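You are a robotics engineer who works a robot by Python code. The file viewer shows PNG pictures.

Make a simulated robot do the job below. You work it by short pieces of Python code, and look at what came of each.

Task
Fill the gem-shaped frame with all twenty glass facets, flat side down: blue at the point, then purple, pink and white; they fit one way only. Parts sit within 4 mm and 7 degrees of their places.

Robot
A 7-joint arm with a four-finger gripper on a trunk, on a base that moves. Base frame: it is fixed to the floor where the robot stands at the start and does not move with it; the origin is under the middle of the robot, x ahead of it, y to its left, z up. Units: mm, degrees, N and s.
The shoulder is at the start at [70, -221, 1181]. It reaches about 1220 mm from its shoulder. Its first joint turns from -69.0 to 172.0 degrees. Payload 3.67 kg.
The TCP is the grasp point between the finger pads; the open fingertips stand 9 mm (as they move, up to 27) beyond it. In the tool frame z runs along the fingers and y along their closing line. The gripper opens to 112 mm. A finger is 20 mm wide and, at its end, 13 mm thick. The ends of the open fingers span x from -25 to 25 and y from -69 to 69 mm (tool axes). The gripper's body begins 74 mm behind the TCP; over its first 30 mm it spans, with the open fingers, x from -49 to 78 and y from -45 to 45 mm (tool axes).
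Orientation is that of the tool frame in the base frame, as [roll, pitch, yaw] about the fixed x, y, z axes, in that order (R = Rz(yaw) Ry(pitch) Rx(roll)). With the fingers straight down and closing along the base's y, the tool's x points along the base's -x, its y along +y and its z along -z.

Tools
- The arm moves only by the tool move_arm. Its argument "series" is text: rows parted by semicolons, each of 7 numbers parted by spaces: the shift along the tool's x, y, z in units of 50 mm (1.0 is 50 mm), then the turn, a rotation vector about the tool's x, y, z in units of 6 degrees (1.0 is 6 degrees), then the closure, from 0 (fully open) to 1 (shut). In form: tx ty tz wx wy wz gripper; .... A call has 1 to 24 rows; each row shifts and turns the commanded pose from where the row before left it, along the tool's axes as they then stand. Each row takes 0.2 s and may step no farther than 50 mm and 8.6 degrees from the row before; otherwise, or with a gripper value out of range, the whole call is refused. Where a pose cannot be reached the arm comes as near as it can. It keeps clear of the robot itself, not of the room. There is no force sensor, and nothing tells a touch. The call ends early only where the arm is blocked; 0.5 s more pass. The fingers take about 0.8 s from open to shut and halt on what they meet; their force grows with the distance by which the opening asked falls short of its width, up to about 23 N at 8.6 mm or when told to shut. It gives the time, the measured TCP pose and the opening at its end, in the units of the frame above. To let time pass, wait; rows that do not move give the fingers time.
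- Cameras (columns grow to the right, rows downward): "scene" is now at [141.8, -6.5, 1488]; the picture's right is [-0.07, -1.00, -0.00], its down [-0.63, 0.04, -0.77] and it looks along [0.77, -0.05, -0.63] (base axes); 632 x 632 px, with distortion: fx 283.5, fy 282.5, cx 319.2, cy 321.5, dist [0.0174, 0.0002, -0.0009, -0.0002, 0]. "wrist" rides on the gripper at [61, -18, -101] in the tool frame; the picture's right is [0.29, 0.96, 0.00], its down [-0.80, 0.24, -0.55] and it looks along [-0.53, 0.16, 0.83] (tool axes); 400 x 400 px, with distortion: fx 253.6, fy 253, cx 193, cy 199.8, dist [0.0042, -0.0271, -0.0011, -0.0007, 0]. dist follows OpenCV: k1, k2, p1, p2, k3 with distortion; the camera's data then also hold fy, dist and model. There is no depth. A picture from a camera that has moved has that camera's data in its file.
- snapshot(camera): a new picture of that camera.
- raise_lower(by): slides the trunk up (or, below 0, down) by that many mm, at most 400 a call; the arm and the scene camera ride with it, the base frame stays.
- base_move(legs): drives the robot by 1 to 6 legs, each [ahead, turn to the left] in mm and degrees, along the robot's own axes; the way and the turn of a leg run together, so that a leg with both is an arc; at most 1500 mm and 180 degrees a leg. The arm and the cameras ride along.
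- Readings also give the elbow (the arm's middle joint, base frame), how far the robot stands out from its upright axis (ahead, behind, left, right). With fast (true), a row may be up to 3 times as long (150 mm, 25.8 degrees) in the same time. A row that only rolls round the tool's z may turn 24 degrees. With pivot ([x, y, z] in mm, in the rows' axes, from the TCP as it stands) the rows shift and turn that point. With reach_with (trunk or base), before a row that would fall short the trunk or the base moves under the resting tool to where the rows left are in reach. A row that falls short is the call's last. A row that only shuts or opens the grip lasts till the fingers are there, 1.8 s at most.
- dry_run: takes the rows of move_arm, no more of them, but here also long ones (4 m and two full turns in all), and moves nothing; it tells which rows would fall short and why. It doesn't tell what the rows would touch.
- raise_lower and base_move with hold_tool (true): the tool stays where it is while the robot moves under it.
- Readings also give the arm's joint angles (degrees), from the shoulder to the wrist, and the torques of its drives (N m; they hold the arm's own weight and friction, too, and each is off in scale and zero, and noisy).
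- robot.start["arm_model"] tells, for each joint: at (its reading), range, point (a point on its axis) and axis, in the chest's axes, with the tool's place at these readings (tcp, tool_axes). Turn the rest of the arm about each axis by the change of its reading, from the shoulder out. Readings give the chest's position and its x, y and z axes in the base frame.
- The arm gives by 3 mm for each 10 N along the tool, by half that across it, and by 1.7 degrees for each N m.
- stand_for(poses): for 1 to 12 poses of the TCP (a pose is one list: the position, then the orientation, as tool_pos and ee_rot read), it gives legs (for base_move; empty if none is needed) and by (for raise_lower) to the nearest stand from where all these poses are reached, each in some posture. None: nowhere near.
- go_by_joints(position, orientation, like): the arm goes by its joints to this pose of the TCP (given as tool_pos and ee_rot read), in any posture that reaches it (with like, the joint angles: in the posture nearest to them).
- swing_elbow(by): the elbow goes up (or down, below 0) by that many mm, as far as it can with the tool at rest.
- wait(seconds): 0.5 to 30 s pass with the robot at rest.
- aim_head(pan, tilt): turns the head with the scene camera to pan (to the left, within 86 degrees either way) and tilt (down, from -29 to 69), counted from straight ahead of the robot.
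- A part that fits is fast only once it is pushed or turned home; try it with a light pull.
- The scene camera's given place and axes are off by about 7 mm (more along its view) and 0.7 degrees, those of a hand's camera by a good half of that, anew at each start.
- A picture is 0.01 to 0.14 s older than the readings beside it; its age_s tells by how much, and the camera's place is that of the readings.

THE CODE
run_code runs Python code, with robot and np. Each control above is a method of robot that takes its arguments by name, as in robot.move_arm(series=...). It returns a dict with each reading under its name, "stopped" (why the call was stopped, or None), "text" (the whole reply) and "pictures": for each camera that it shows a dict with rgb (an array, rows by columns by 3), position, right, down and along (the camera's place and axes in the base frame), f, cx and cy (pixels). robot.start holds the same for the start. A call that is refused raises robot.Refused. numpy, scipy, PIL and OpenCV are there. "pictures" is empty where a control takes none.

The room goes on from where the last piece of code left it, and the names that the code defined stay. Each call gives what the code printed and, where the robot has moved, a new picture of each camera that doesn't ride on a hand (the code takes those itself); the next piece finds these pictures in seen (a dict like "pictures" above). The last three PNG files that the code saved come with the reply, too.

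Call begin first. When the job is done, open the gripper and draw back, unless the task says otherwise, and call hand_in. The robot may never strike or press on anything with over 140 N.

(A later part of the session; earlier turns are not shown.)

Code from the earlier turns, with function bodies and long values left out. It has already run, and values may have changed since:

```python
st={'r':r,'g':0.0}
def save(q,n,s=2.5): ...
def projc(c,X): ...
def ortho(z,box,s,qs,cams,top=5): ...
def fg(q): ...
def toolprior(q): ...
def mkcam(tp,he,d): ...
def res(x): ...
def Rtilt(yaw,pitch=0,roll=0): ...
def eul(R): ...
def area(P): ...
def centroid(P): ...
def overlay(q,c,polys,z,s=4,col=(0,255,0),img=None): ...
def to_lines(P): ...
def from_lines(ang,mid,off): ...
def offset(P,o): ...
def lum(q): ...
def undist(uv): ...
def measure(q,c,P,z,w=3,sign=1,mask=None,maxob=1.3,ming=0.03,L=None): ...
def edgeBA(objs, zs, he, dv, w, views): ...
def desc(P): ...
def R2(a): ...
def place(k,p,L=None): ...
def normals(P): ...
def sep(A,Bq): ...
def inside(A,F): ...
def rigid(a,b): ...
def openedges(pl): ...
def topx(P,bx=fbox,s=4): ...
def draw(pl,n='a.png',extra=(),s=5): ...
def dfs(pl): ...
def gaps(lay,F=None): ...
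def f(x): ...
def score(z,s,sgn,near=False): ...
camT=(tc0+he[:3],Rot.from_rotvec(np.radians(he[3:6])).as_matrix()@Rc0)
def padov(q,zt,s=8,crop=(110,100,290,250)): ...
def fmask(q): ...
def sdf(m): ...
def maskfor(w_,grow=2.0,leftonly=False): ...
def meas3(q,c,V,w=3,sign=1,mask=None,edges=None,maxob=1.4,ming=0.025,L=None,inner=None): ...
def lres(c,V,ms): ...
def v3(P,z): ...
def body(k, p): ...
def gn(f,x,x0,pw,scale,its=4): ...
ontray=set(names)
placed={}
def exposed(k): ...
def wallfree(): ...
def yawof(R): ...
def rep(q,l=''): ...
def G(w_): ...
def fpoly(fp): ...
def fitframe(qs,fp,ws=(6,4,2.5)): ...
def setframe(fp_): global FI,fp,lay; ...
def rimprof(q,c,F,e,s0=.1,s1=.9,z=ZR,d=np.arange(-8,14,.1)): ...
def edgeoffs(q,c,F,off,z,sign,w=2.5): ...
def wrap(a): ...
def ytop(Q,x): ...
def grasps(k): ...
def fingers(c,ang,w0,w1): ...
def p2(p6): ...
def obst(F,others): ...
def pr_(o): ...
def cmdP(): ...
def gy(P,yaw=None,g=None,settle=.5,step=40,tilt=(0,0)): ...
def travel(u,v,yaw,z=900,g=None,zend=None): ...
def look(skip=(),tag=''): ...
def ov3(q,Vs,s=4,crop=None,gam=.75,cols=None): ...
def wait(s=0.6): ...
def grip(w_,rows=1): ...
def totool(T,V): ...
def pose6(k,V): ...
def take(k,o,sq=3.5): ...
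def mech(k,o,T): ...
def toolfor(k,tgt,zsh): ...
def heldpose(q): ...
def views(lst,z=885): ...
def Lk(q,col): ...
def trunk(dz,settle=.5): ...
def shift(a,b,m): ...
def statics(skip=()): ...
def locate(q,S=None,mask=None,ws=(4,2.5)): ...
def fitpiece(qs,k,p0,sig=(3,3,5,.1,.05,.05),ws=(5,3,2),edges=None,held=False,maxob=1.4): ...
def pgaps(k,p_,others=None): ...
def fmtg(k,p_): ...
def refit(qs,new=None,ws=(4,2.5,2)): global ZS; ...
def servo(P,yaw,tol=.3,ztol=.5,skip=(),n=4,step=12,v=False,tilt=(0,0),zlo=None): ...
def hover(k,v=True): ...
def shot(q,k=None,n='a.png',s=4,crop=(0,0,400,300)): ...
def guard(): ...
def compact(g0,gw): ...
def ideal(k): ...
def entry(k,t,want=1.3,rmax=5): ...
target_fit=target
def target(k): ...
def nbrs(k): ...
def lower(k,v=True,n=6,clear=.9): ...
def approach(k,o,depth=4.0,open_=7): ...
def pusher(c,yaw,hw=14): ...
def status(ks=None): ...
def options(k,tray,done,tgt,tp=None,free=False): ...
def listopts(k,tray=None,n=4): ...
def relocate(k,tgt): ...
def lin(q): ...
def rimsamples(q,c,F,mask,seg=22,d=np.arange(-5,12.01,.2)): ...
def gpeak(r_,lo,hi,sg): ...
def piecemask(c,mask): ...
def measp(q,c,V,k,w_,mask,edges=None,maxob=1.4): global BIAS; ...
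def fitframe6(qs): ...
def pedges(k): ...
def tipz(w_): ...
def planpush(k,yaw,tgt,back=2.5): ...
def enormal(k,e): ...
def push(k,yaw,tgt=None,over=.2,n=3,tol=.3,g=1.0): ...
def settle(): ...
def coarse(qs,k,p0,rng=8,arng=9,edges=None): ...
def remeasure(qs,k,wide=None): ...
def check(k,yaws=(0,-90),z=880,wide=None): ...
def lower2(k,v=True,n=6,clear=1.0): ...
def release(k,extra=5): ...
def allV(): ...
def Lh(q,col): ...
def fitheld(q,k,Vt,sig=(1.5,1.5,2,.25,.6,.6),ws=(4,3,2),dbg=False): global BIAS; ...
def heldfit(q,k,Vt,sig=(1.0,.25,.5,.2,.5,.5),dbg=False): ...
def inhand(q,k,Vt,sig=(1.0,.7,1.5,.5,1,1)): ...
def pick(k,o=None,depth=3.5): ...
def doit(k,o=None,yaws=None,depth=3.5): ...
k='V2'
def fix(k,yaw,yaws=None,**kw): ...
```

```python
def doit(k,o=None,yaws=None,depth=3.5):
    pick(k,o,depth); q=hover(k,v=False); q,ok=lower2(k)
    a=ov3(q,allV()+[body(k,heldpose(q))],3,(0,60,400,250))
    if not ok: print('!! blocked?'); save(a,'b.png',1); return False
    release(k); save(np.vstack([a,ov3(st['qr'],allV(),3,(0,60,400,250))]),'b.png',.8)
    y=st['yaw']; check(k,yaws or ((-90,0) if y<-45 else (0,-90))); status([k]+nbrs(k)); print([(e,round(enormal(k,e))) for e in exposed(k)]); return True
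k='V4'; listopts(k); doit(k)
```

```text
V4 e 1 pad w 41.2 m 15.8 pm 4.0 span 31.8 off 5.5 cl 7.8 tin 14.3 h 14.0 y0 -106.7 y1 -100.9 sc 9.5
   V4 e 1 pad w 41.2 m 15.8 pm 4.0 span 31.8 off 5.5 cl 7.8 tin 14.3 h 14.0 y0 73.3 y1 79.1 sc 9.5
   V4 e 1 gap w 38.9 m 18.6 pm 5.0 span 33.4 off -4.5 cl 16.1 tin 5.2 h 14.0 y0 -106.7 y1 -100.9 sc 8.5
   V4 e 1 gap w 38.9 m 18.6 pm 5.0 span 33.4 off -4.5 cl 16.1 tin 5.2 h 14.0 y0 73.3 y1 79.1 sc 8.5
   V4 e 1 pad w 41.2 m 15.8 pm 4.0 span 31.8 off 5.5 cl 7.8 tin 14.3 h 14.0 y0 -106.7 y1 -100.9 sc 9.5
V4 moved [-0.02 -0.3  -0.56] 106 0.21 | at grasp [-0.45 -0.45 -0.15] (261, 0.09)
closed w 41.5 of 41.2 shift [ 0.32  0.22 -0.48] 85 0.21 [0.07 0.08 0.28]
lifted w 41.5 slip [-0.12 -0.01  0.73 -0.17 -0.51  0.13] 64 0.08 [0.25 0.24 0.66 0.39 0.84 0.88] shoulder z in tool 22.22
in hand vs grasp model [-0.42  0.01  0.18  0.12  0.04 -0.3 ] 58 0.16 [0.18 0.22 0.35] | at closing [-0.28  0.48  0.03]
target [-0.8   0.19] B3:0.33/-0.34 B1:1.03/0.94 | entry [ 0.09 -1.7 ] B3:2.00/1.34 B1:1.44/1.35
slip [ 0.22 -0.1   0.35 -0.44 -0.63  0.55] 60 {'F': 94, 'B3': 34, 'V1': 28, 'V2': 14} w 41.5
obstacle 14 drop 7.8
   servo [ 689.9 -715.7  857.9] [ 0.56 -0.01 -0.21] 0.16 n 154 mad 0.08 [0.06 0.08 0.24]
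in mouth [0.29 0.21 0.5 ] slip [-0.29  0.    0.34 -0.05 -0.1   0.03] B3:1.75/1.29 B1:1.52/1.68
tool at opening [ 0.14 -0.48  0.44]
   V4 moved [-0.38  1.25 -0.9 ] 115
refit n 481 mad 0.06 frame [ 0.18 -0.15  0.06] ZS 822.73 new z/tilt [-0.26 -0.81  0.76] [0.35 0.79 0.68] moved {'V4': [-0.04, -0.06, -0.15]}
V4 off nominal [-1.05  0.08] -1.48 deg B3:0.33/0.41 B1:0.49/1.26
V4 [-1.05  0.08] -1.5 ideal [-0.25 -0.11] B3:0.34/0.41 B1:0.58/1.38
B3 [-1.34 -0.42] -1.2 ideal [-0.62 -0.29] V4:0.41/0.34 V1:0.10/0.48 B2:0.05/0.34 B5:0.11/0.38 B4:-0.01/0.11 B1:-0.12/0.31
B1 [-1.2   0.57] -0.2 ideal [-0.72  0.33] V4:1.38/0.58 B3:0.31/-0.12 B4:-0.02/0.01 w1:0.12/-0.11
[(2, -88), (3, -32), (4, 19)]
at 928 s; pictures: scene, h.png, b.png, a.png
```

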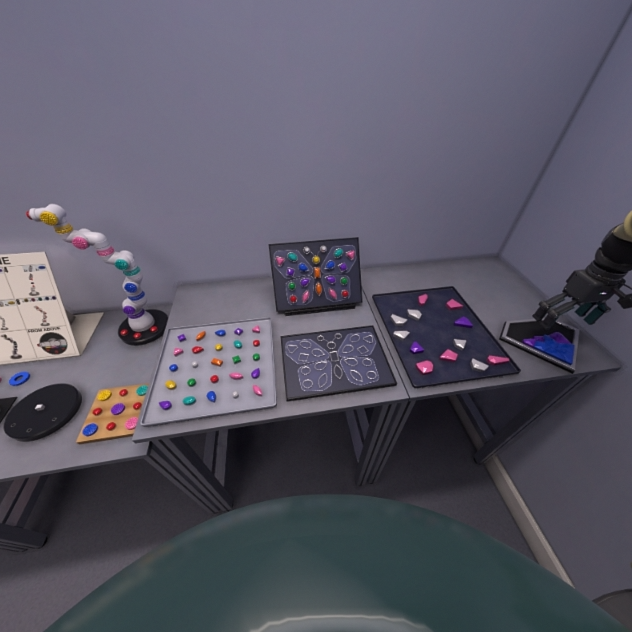

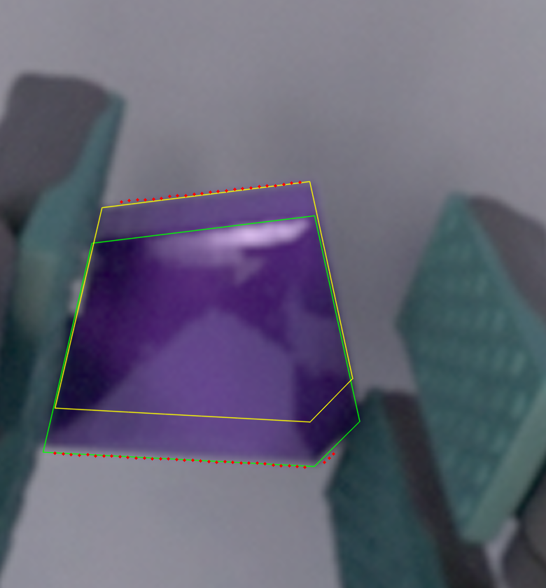

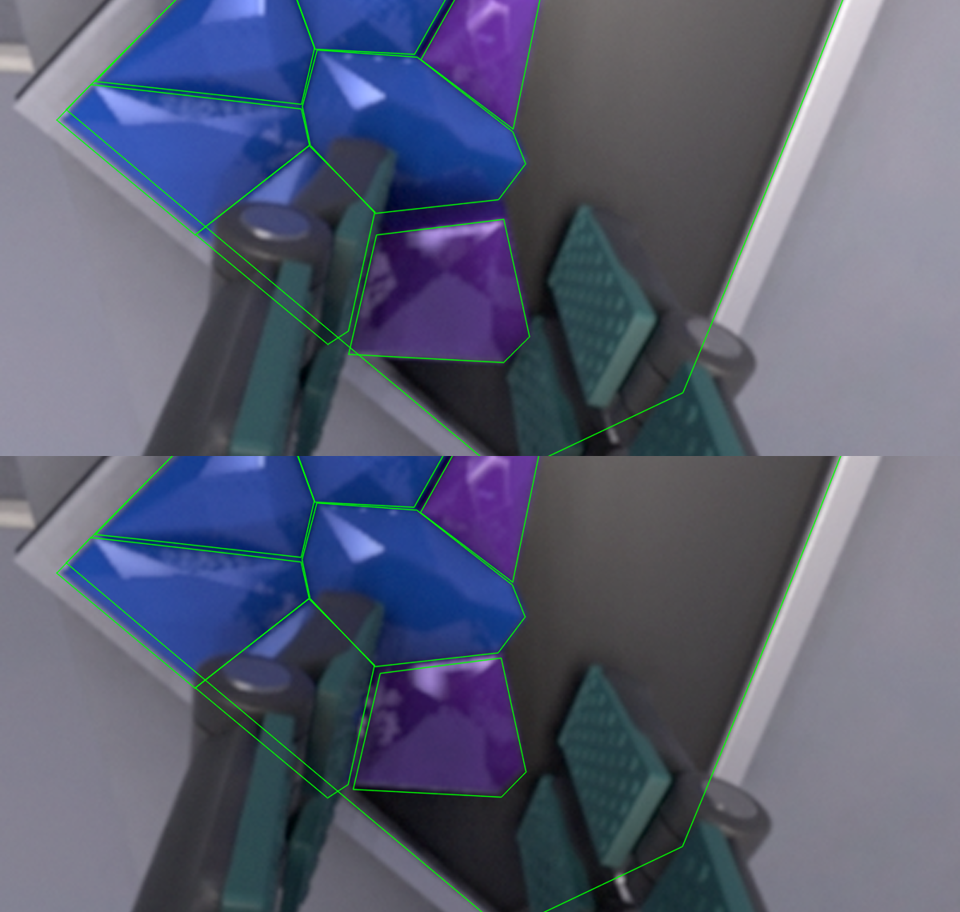

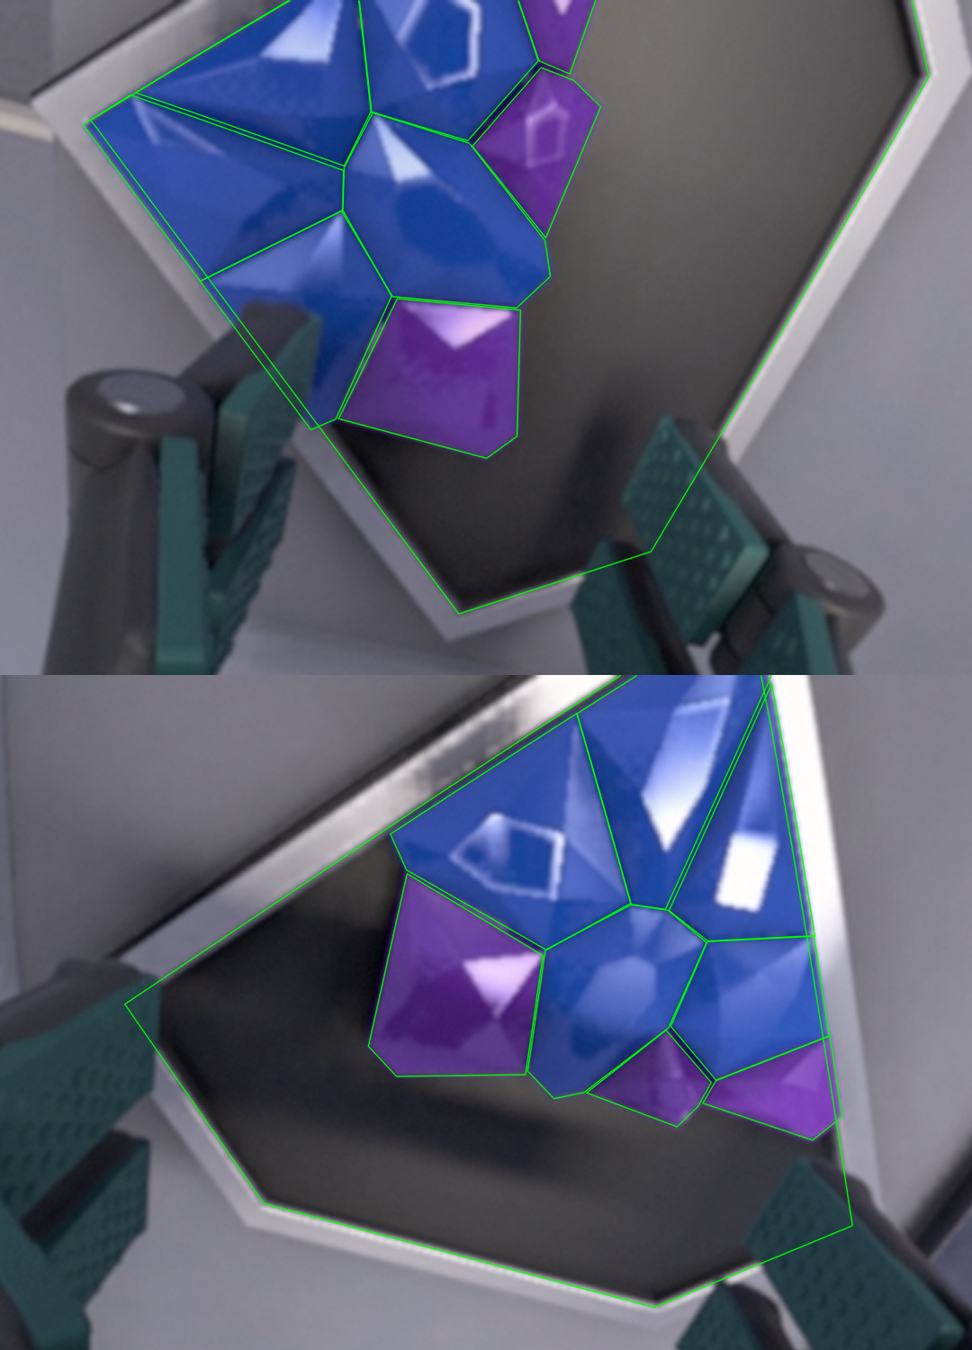

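```python
k='V3'; listopts(k); doit(k)
```

```text
V3 e 4 pad w 39.7 m 9.8 pm 4.0 span 39.1 off -1.6 cl 20.0 tin 10.8 h 14.0 y0 -64.7 y1 2.0 sc 10.5
   V3 e 1 pad w 34.7 m 16.0 pm 4.0 span 43.7 off 7.0 cl 16.2 tin 18.3 h 14.0 y0 -110.4 y1 -43.7 sc 9.7
   V3 e 4 pad w 39.7 m 9.8 pm 4.0 span 39.1 off -1.6 cl 20.0 tin 10.8 h 14.0 y0 115.3 y1 -178.0 sc 9.5
   V3 e 1 gap w 30.9 m 22.3 pm 5.0 span 45.3 off -3.3 cl 19.6 tin 9.4 h 14.0 y0 -110.4 y1 -43.7 sc 8.9
   V3 e 4 pad w 39.7 m 9.8 pm 4.0 span 39.1 off -1.6 cl 20.0 tin 10.8 h 14.0 y0 -64.7 y1 2.0 sc 10.5
V3 moved [ 0.03 -0.11 -0.35] 102 0.09 | at grasp [ 0.17 -0.55  0.47] (46, 0.03)
closed w 40.0 of 39.7 shift [-0.06 -0.24 -0.15] 110 0.13 [0.06 0.07 0.22]
lifted w 40.0 slip [ 0.13 -0.04  0.87 -0.52  0.76 -0.08] 83 0.08 [0.26 0.14 0.41 0.37 0.74 0.76] shoulder z in tool 23.01
in hand vs grasp model [ 0.14 -0.17  0.46  0.06 -0.   -0.3 ] 97 0.12 [0.15 0.1  0.28] | at closing [ 0.2  -0.08 -0.  ]
target [-0.67  0.54] B1:1.32/1.09 V4:1.03/-0.10 w1:0.26/0.23 | entry [ 3.01 -1.34] B1:4.32/4.10 V4:2.43/1.31 w1:1.38/1.35
slip [-0.    0.17 -0.48 -0.13 -0.05  0.24] 88 {'F': 65, 'B1': 6, 'V1': 9, 'V2': 24, 'V4': 1} w 40.0
obstacle 14 drop 7.3
   servo [ 689.1 -756.8  858.5] [ 0.46  0.1  -0.5 ] -0.31 n 102 mad 0.07 [0.17 0.19 0.25]
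   servo [ 689.1 -756.8  858.5] [-0.21 -0.31  0.91] 0.17 n 102 mad 0.08 [0.17 0.2  0.25]
   servo [ 689.1 -756.8  858.5] [ 0.37 -0.75  0.11] 0.23 n 101 mad 0.10 [0.17 0.2  0.25]
   servo [ 689.1 -756.8  858.5] [0.2  0.26 0.45] -0.32 n 103 mad 0.09 [0.17 0.2  0.25]
   servo [ 689.1 -756.8  858.5] [-0.03 -0.16  0.06] 0.12 n 102 mad 0.09 [0.17 0.2  0.25]
in mouth [-0.09 -0.33  0.34] slip [-0.03  0.27 -0.65 -0.19 -0.22 -0.07] B1:4.53/4.29 V4:2.81/1.58 w1:1.01/1.11
tool at opening [ 0.28 -0.75  0.08]
   V3 moved [ 1.54 -1.28  0.17] 47
refit n 336 mad 0.05 frame [-0.02  0.   -0.02] ZS 822.72 new z/tilt [0.24 0.1  0.23] [0.92 2.71 2.52] moved {'V3': [-0.06, 0.06, -0.13]}
V3 off nominal [ 3.75 -2.35] 0.25 deg B1:6.43/6.18 V4:4.25/3.00 w1:1.15/1.29
V3 [ 3.75 -2.35] 0.3 ideal [ 4.43 -2.88] B1:6.43/6.18 V4:4.25/3.00 w1:1.15/1.29
B1 [-1.17  0.55] -0.2 ideal [-0.7   0.32] V4:1.11/0.31 B3:0.33/-0.06 B4:-0.02/0.01 V3:6.18/6.43 w1:0.11/-0.10
V4 [-1.26  0.24] -1.5 ideal [-0.46  0.05] B3:0.20/0.32 B1:0.31/1.11 V3:3.00/4.25
[(2, -22), (3, 15)]
at 970 s; pictures: scene, h.png, b.png, a.png
```

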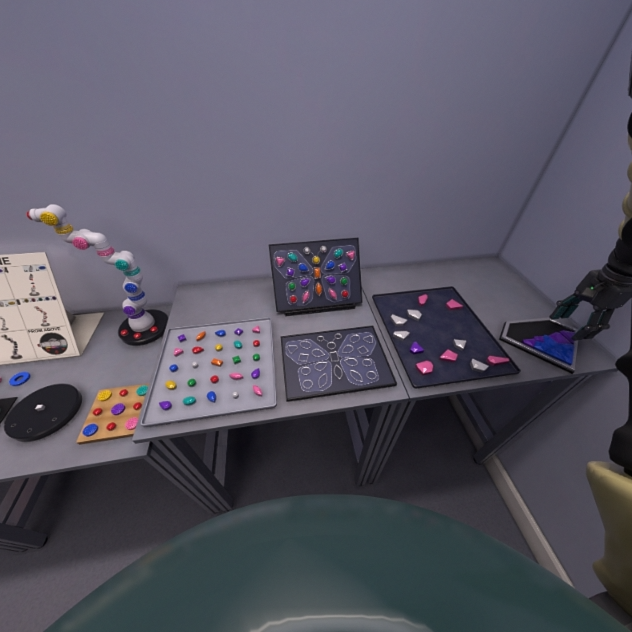

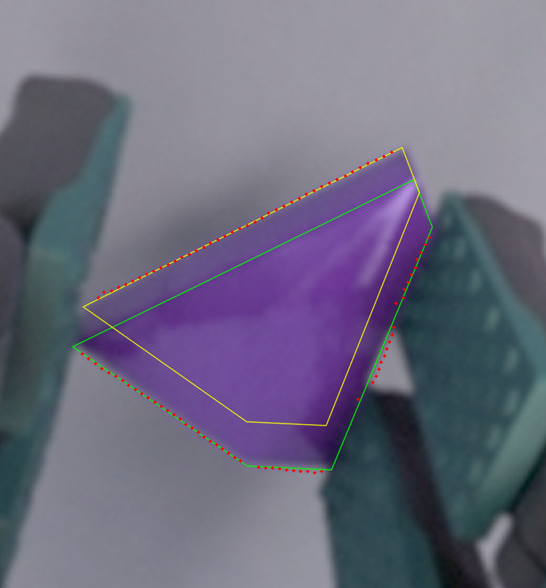

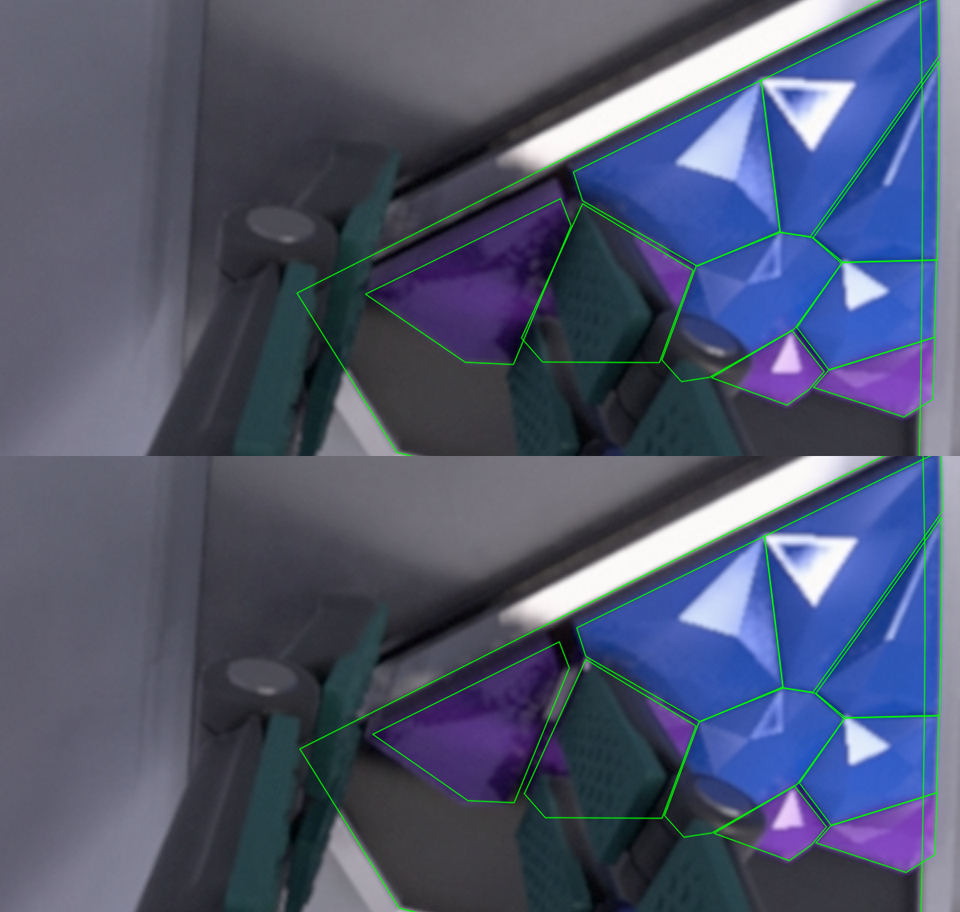

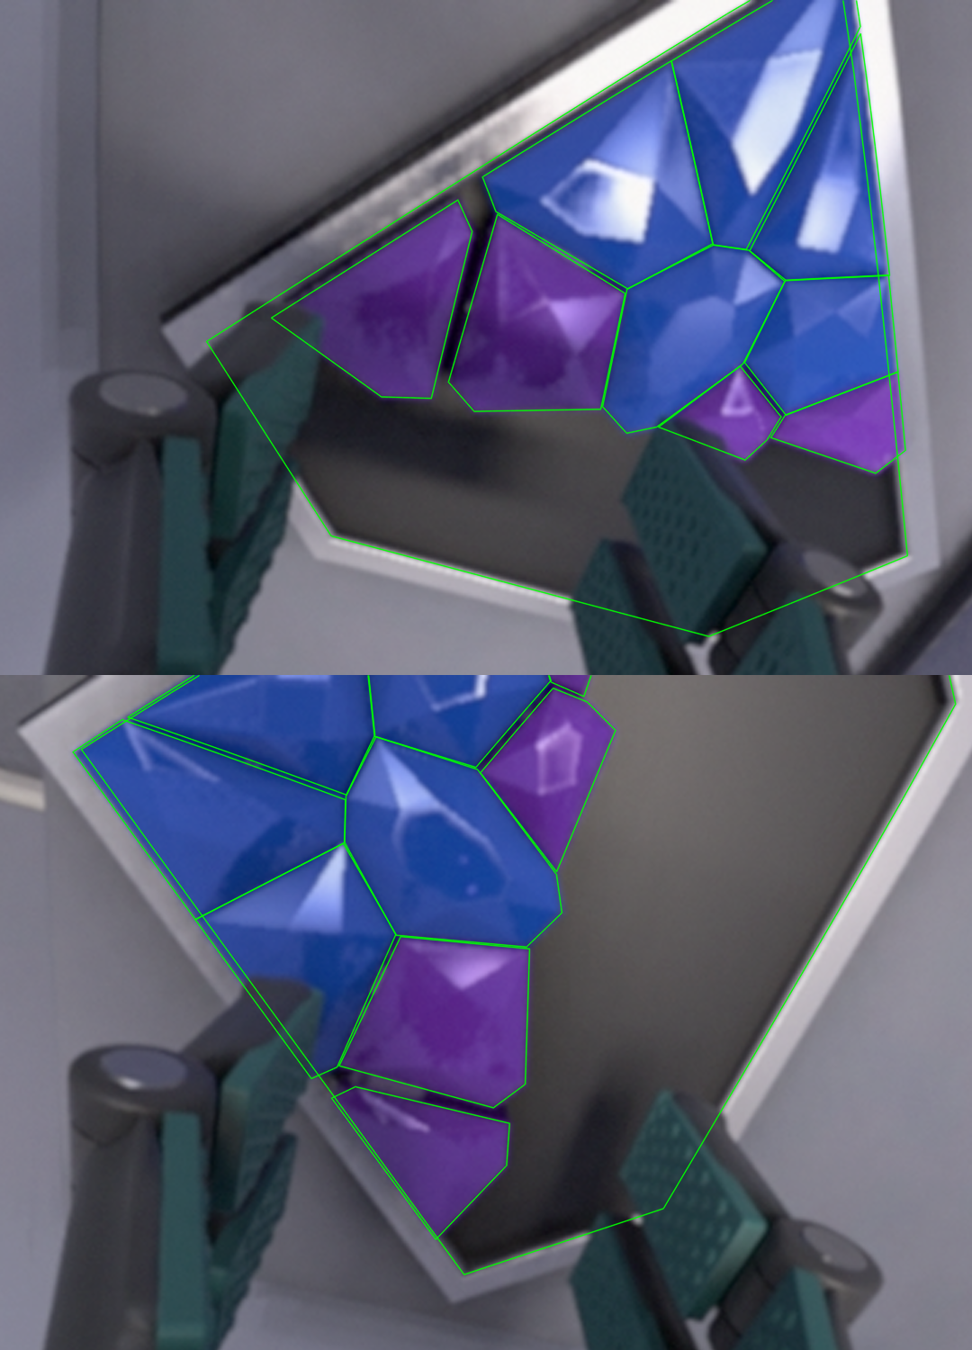

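```python
print(planpush('V3',enormal('V3',2),ideal('V3')))
q=st['qs'][1]
for q in st['qs']:
    save(ov3(q,[np.array([[600,v,z],[900,v,z]]) for v,z in ((-832,804),(-860,804),(-860,760))],2),'ab'[q is st['qs'][1]]+'.png',1)
```

```text
(np.float64(7.991336034182791), array([ 733.10743516, -769.1319655 ]), array([ 726.29831922, -765.2769959 ]), np.float64(8.93441720074918))
at 970 s; pictures: a.png, b.png
```

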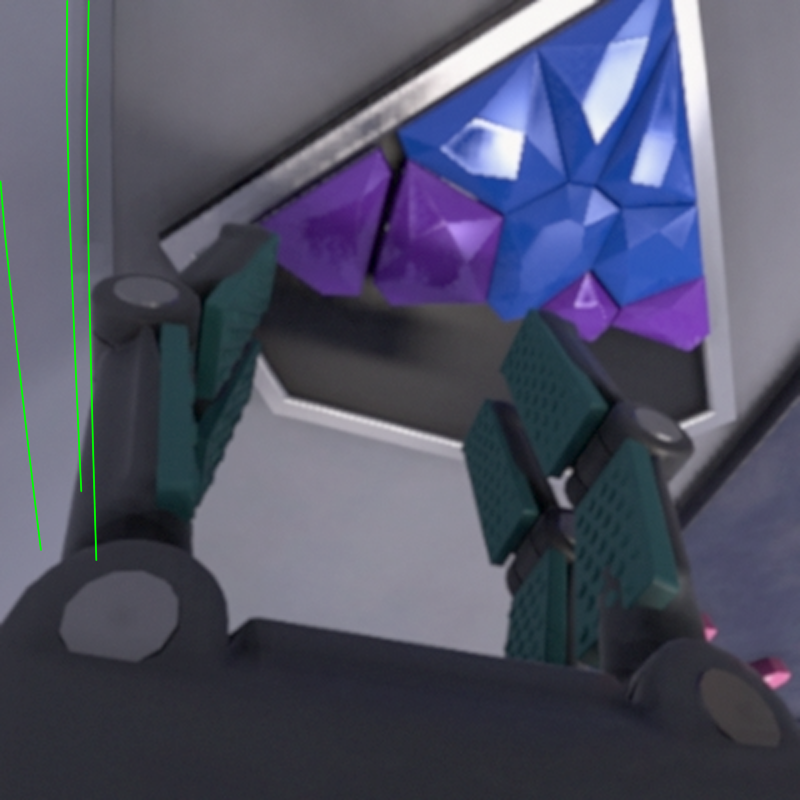

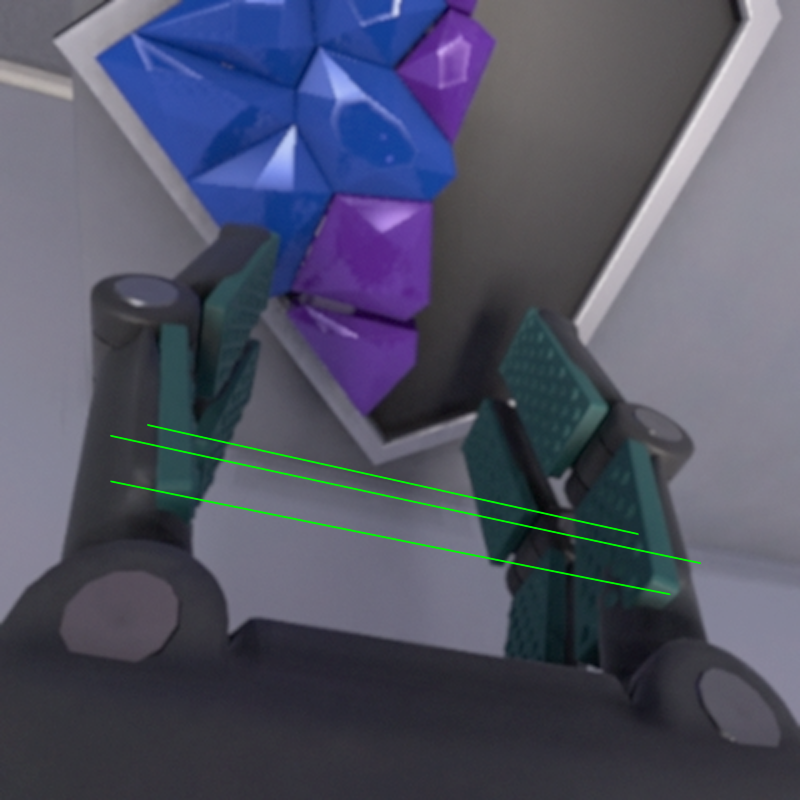

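```python
fix('V3',enormal('V3',2)); listopts('V5')
```

```text
push V3 score 8.0 clearance 8.9 yaw -22
  down [-0.06 -0.26  0.02]
  tool [ 0.98 -0.39  0.01] piece [ 0.53 -0.95  0.34] rem 0.97 [0.1  0.53 0.91] 18
  tool [-0.87 -0.79  0.07] piece [-0.75 -0.17 -0.13] rem -0.61 [0.1  0.54 0.92] 17
   V3 moved [ 0.2   0.25 -0.17] 50
refit n 340 mad 0.05 frame [ 0.01  0.01 -0.  ] ZS 822.71 new z/tilt [ 0.07  0.12 -0.22] [0.91 2.72 2.51] moved {'V3': [-0.07, 0.02, 0.1]}
V3 off nominal [-1.3   0.64] -0.15 deg B1:0.73/0.54 V4:0.95/0.07 w1:-0.01/-0.21
V3 [-1.3   0.68] -0.1 ideal [-0.62  0.15] B1:0.71/0.51 V4:0.92/0.00 w1:-0.00/-0.15
B1 [-1.19  0.53] -0.1 ideal [-0.71  0.3 ] V4:1.06/0.32 B3:0.30/-0.10 B4:-0.01/-0.00 V3:0.51/0.71 w1:0.08/-0.10
V4 [-1.31  0.24] -1.3 ideal [-0.5   0.05] B3:0.21/0.26 B1:0.32/1.06 V3:0.00/0.92
   V5 e 2 pad w 30.7 m 13.0 pm 4.0 span 32.0 off 6.3 cl 10.7 tin 7.4 h 14.0 y0 18.4 y1 -91.6 sc 9.8
   V5 e 2 pad w 30.7 m 13.0 pm 4.0 span 32.0 off 6.3 cl 10.7 tin 7.4 h 14.0 y0 -161.6 y1 88.4 sc 9.1
   V5 e 1 gap w 29.1 m 13.9 pm 5.0 span 28.5 off -4.1 cl 3.2 tin 22.4 h 14.0 y0 95.1 y1 -14.9 sc 9.0
   V5 e 4 gap w 26.2 m 15.8 pm 5.0 span 28.6 off 0.8 cl 4.7 tin 6.2 h 14.0 y0 -39.5 y1 -149.5 sc 8.8
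at 993 s; pictures: scene, a.png
```

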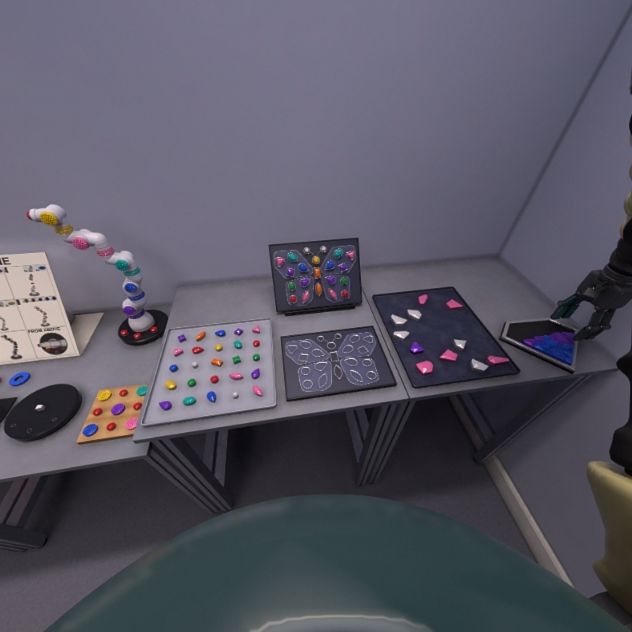

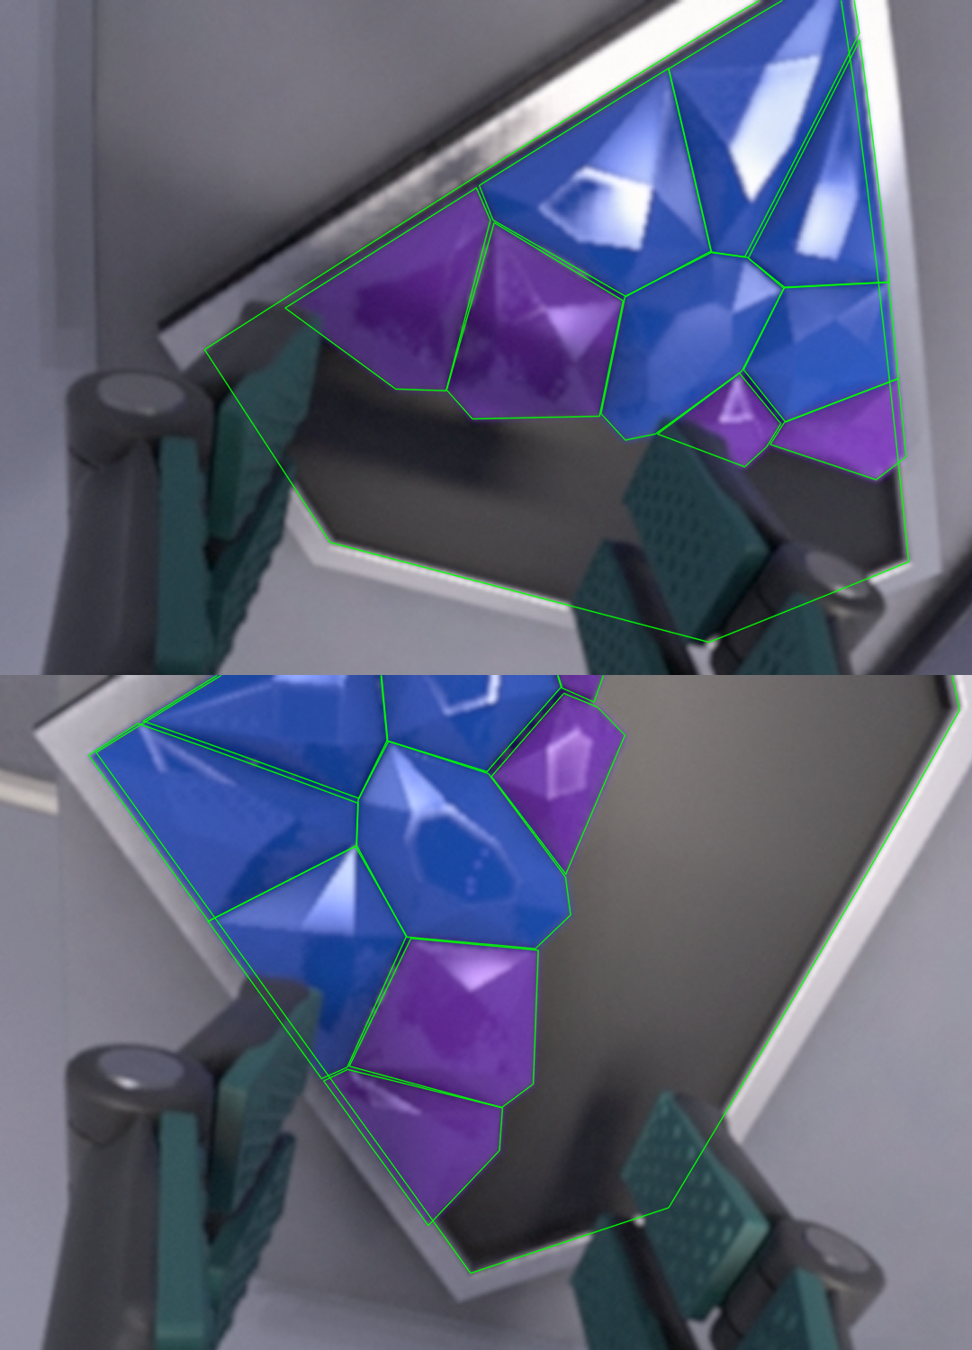

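```python
k='V5'; doit(k)
```

```text
V5 e 2 pad w 30.7 m 13.0 pm 4.0 span 32.0 off 6.3 cl 10.7 tin 7.4 h 14.0 y0 18.4 y1 -91.6 sc 9.8
V5 moved [ 0.28 -0.14  0.15] 57 0.14 | at grasp [ 0.58 -0.14  0.27] (300, 0.11)
closed w 30.8 of 30.7 shift [ 0.12 -0.33  0.44] 59 0.24 [0.08 0.11 0.46]
!! pose error [-4.2  0.  -1.9 -0.1  0.1  0.2]
lifted w 30.8 slip [-0.12  0.01  0.03  0.09 -0.54 -0.33] 46 0.1 [0.28 0.21 0.81 0.42 0.92 0.94] shoulder z in tool 22.78
!! pose error [-3.9  1.3 -3.2 -0.1  0.1  0.2]
in hand vs grasp model [-0.1   0.67 -0.04  0.19  0.12 -0.16] 59 0.14 [0.15 0.11 0.38] | at closing [0.   0.31 0.  ]
target [-1.3  -0.67] V2:1.67/1.48 V1:1.50/1.50 | entry [0. 0.] V2:1.67/1.48 V1:1.50/1.50
slip [ 0.01 -0.58 -0.06 -0.14 -0.15  0.13] 56 {'F': 42, 'B3': 11, 'V1': 9, 'V4': 24, 'V3': 14} w 30.8
obstacle 14 drop 7.6
   servo [ 710.1 -630.7  858.7] [ 0.25 -0.15 -0.34] 0.11 n 98 mad 0.07 [0.08 0.21 0.24]
in mouth [-0.31  0.16  0.25] slip [-0.02 -0.64  0.11  0.   -0.21  0.05] V2:1.34/1.14 V1:1.55/1.54
tool at opening [ 0.16 -0.27  0.54]
!! pose error [-4.3 -0.5  1.5 -0.   0.2  0.2]
   V5 moved [ 0.03  3.21 -1.25] 99
refit n 583 mad 0.05 frame [-0.29  0.31  0.02] ZS 822.72 new z/tilt [ 0.07  1.37 -0.59] [0.34 0.94 0.91] moved {'V5': [-0.1, 0.02, 0.18]}
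V5 off nominal [-1.38  2.42] -0.87 deg V2:0.82/1.18 V1:4.47/4.59
V5 [-1.38  2.42] -0.9 ideal [-0.09  3.09] V2:0.82/1.18 V1:4.47/4.59
V2 [-1.68 -1.73] -0.2 ideal [-0.68 -0.95] B2:-0.01/0.12 V1:0.62/0.76 V5:1.18/0.82 w0:0.57/0.57
V1 [-0.71 -1.66] -0.2 ideal [ 0.27 -1.26] V2:0.76/0.62 B2:1.38/1.28 B3:0.46/0.25 V5:4.59/4.47
[(0, 11), (1, 75), (4, -59)]
at 1029 s; pictures: scene, h.png, b.png, a.png
```

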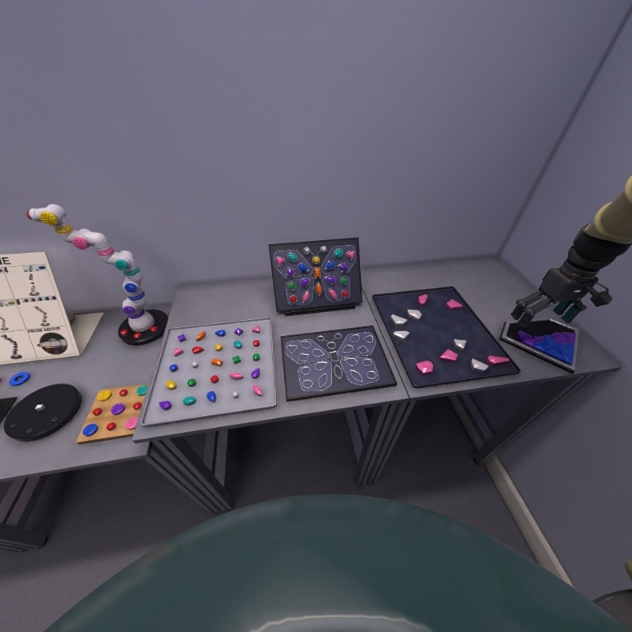

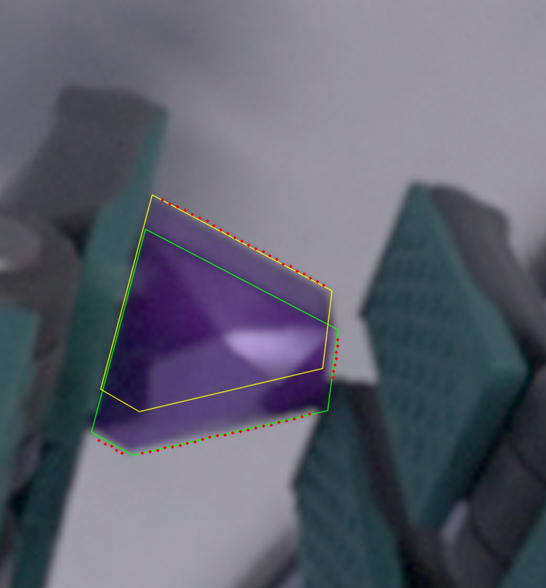

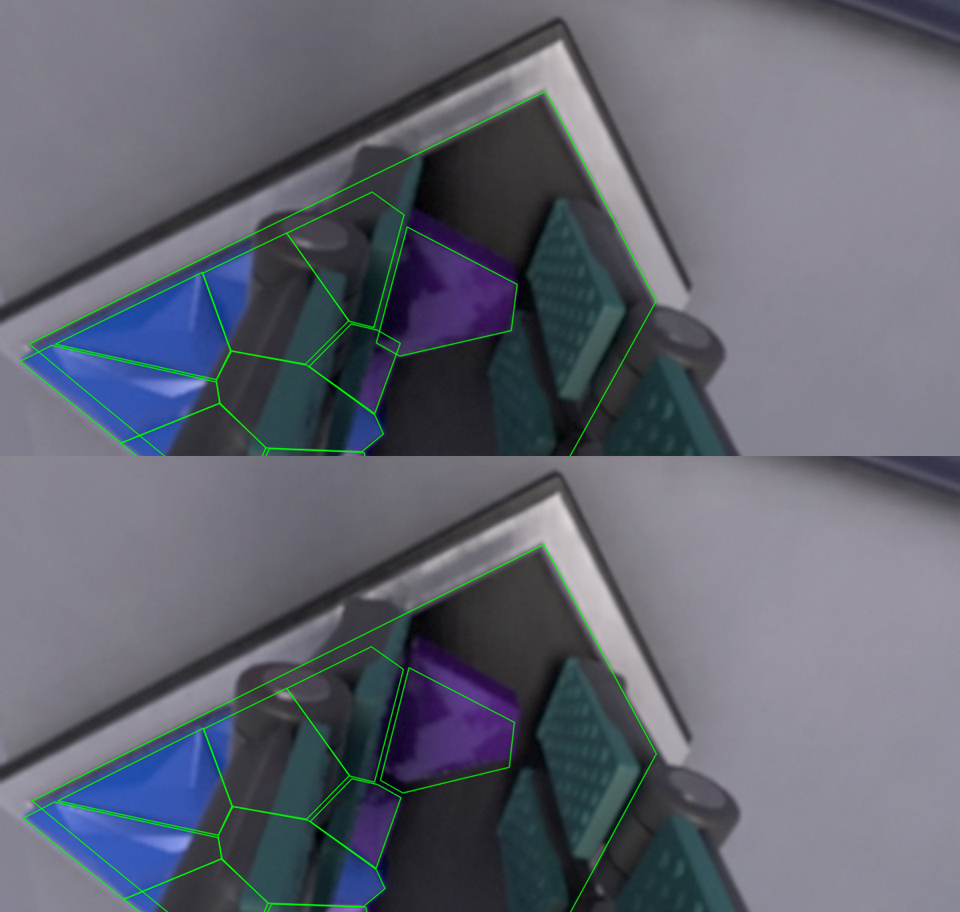

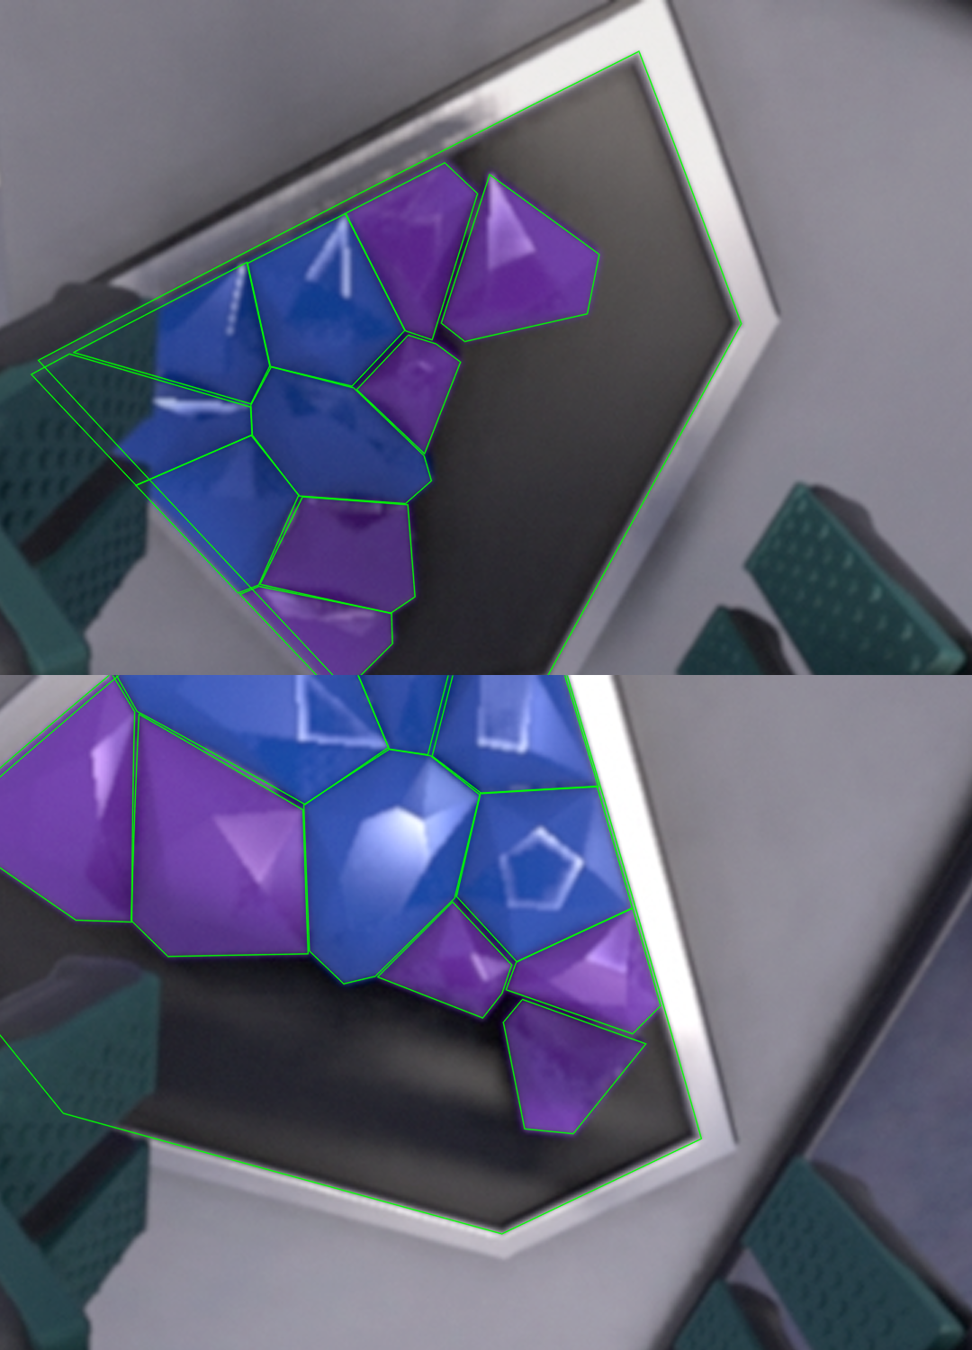

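```python
fix('V5',enormal('V5',1),tgt=ideal('V5')+[-.3,-.6,0]); listopts('P3')
t=target_fit('P3',3,3)[0]; print(fmtg('P3',ideal('P3')),'|',fmtg('P3',entry('P3',ideal('P3'))))
```

```text
push V5 score 8.0 clearance 2.3 yaw 75
!! pose error [-4.8  1.2 -0.2 -0.   0.2  0.1]
!! pose error [-3.9  0.4 -3.7 -0.   0.2  0.1]
  down [ 0.6  -0.37 -1.53]
  tool [ 0.42 -0.33 -1.28] piece [-0.7  -0.65 -0.07] rem -0.79 [0.07 0.06 0.28] 44
!! pose error [-3.1 -1.1 -3.4 -0.1 -0.   0.1]
   V5 moved [-0.07 -0.07  0.01] 103
refit n 589 mad 0.06 frame [0.06 0.26 0.01] ZS 822.73 new z/tilt [0.03 1.44 0.17] [0.32 0.93 0.89] moved {'V5': [0.06, 0.1, 0.11]}
V5 off nominal [-2.35 -2.15] 0.23 deg V2:0.33/0.05 V1:0.14/0.10
V5 [-2.35 -2.15] 0.2 ideal [-1.05 -1.48] V2:0.33/0.05 V1:0.14/0.10
V2 [-1.66 -1.83] -0.3 ideal [-0.66 -1.05] B2:0.14/0.28 V1:0.78/0.90 V5:0.05/0.33 w0:0.67/0.65
V1 [-0.75 -1.92] -0.3 ideal [ 0.22 -1.52] V2:0.90/0.78 B2:1.36/1.31 B3:0.33/0.20 V5:0.10/0.14
   P3 e 4 pad w 31.9 m 16.0 pm 4.0 span 34.1 off 5.6 cl 10.9 tin 28.0 h 14.0 y0 -55.7 y1 40.8 sc 9.8
   P3 e 1 gap w 29.1 m 15.7 pm 5.0 span 29.0 off 0.5 cl 4.9 tin 29.3 h 14.0 y0 -111.3 y1 -14.8 sc 9.4
   P3 e 4 pad w 31.9 m 16.0 pm 4.0 span 34.1 off 5.6 cl 10.9 tin 28.0 h 14.0 y0 124.3 y1 -139.2 sc 9.2
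   P3 e 1 pad w 32.9 m 9.0 pm 9.0 span 20.0 off 16.9 cl 7.3 tin 37.4 h 14.0 y0 -111.3 y1 -14.8 sc 8.1
V2:1.61/1.67 V5:2.14/2.15 w4:2.12/2.20 w0:0.15/0.20 | V2:1.36/1.42 V5:1.71/1.71 w4:1.98/2.06 w0:1.32/1.37
at 1055 s; pictures: scene, a.png
```

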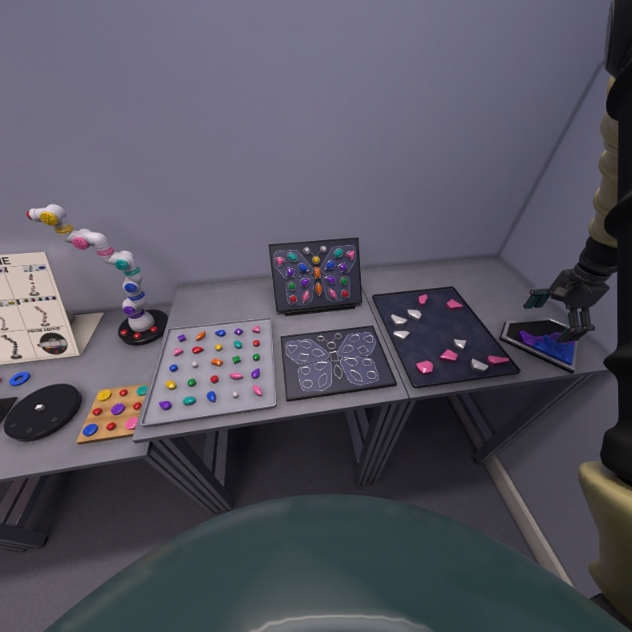

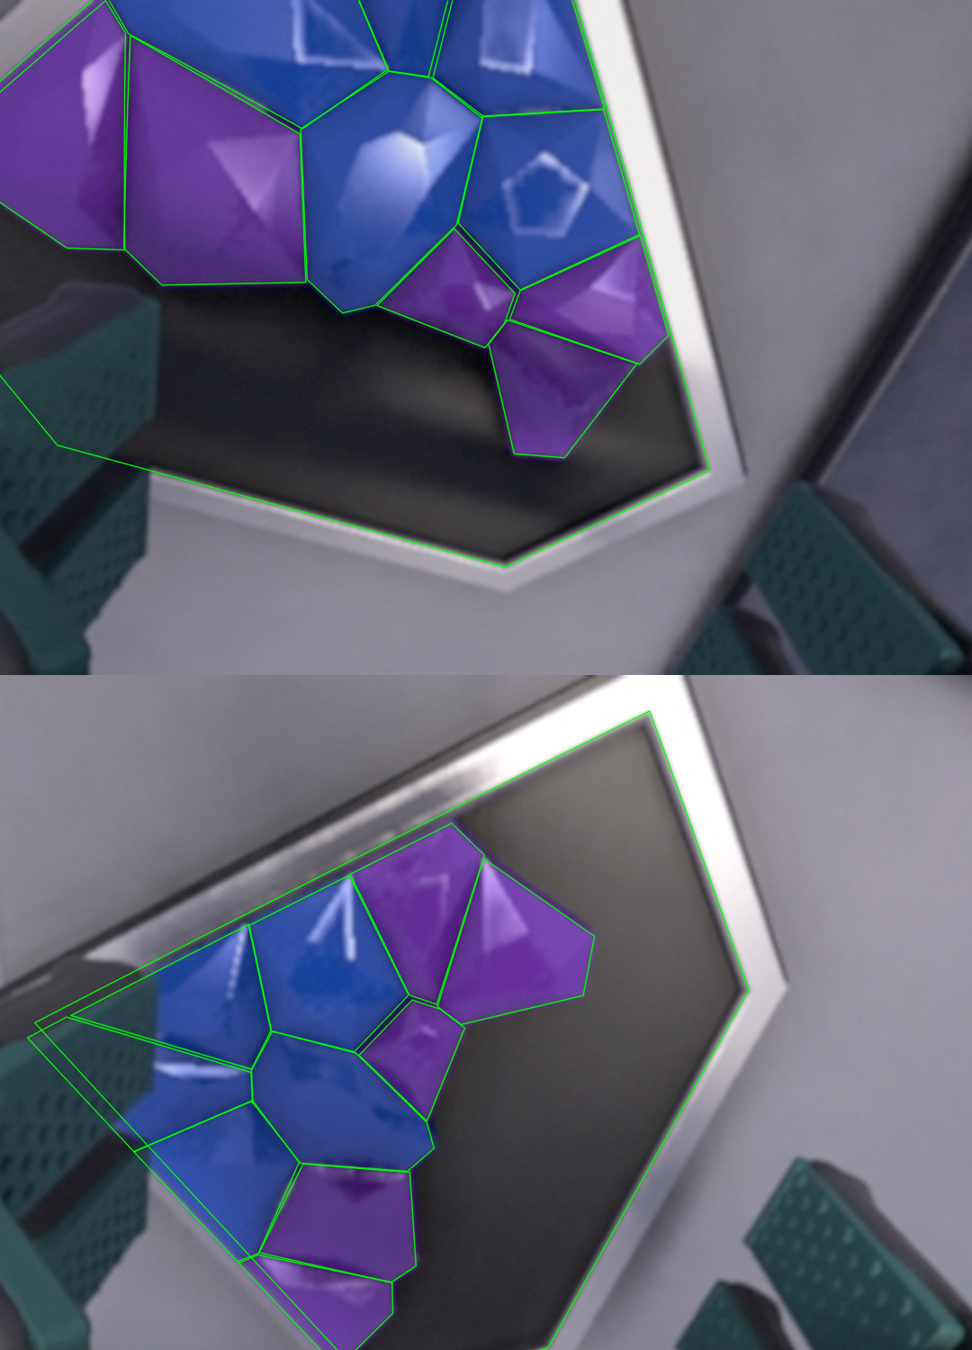

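```python
import inspect
status()
listopts('P3')
q=look(); save(ov3(q,allV(),3),'a.png',1)
```

```text
B4 [-0.25 -0.46] -0.1 ideal [ 0.   -0.45] B1:-0.10/0.05 B3:0.13/0.02 B5:0.69/0.84 w0:0.48/0.60 w1:-0.01/-0.07
B5 [-0.37 -0.55] 0.1 ideal [ 0.06 -0.26] B2:-0.10/-0.10 B4:0.84/0.69 B3:0.36/0.12 w0:0.49/0.61
B1 [-0.9   0.09] 0.1 ideal [-0.42 -0.14] V4:1.10/0.11 B3:0.34/-0.14 B4:0.05/-0.10 V3:0.42/0.59 w1:-0.12/-0.13
B3 [-1.08 -0.89] -1.1 ideal [-0.35 -0.76] V4:0.31/0.16 V1:0.20/0.33 B2:-0.01/0.21 B5:0.12/0.36 B4:0.02/0.13 B1:-0.14/0.34
B2 [-1.1  -1.46] -0.1 ideal [-0.39 -0.94] B5:-0.10/-0.10 B3:0.21/-0.01 V1:1.31/1.36 V2:0.28/0.14 w0:0.75/0.70
V1 [-0.75 -1.92] -0.3 ideal [ 0.22 -1.52] V2:0.90/0.78 B2:1.36/1.31 B3:0.33/0.20 V5:0.10/0.14
V2 [-1.66 -1.83] -0.3 ideal [-0.66 -1.05] B2:0.14/0.28 V1:0.78/0.90 V5:0.05/0.33 w0:0.67/0.65
V4 [-1.09 -0.3 ] -1.5 ideal [-0.29 -0.48] B3:0.16/0.31 B1:0.11/1.10 V3:-0.16/0.89
V3 [-1.08  0.26] -0.1 ideal [-0.41 -0.28] B1:0.59/0.42 V4:0.89/-0.16 w1:-0.17/-0.30
V5 [-2.35 -2.15] 0.2 ideal [-1.05 -1.48] V2:0.33/0.05 V1:0.14/0.10
   P3 e 4 pad w 31.9 m 16.0 pm 4.0 span 34.1 off 5.6 cl 10.9 tin 28.0 h 14.0 y0 -55.7 y1 40.8 sc 9.8
   P3 e 1 gap w 29.1 m 15.7 pm 5.0 span 29.0 off 0.5 cl 4.9 tin 29.3 h 14.0 y0 -111.3 y1 -14.8 sc 9.4
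   P3 e 4 pad w 31.9 m 16.0 pm 4.0 span 34.1 off 5.6 cl 10.9 tin 28.0 h 14.0 y0 124.3 y1 -139.2 sc 9.2
   P3 e 1 pad w 32.9 m 9.0 pm 9.0 span 20.0 off 16.9 cl 7.3 tin 37.4 h 14.0 y0 -111.3 y1 -14.8 sc 8.1
at 1055 s; pictures: a.png
```

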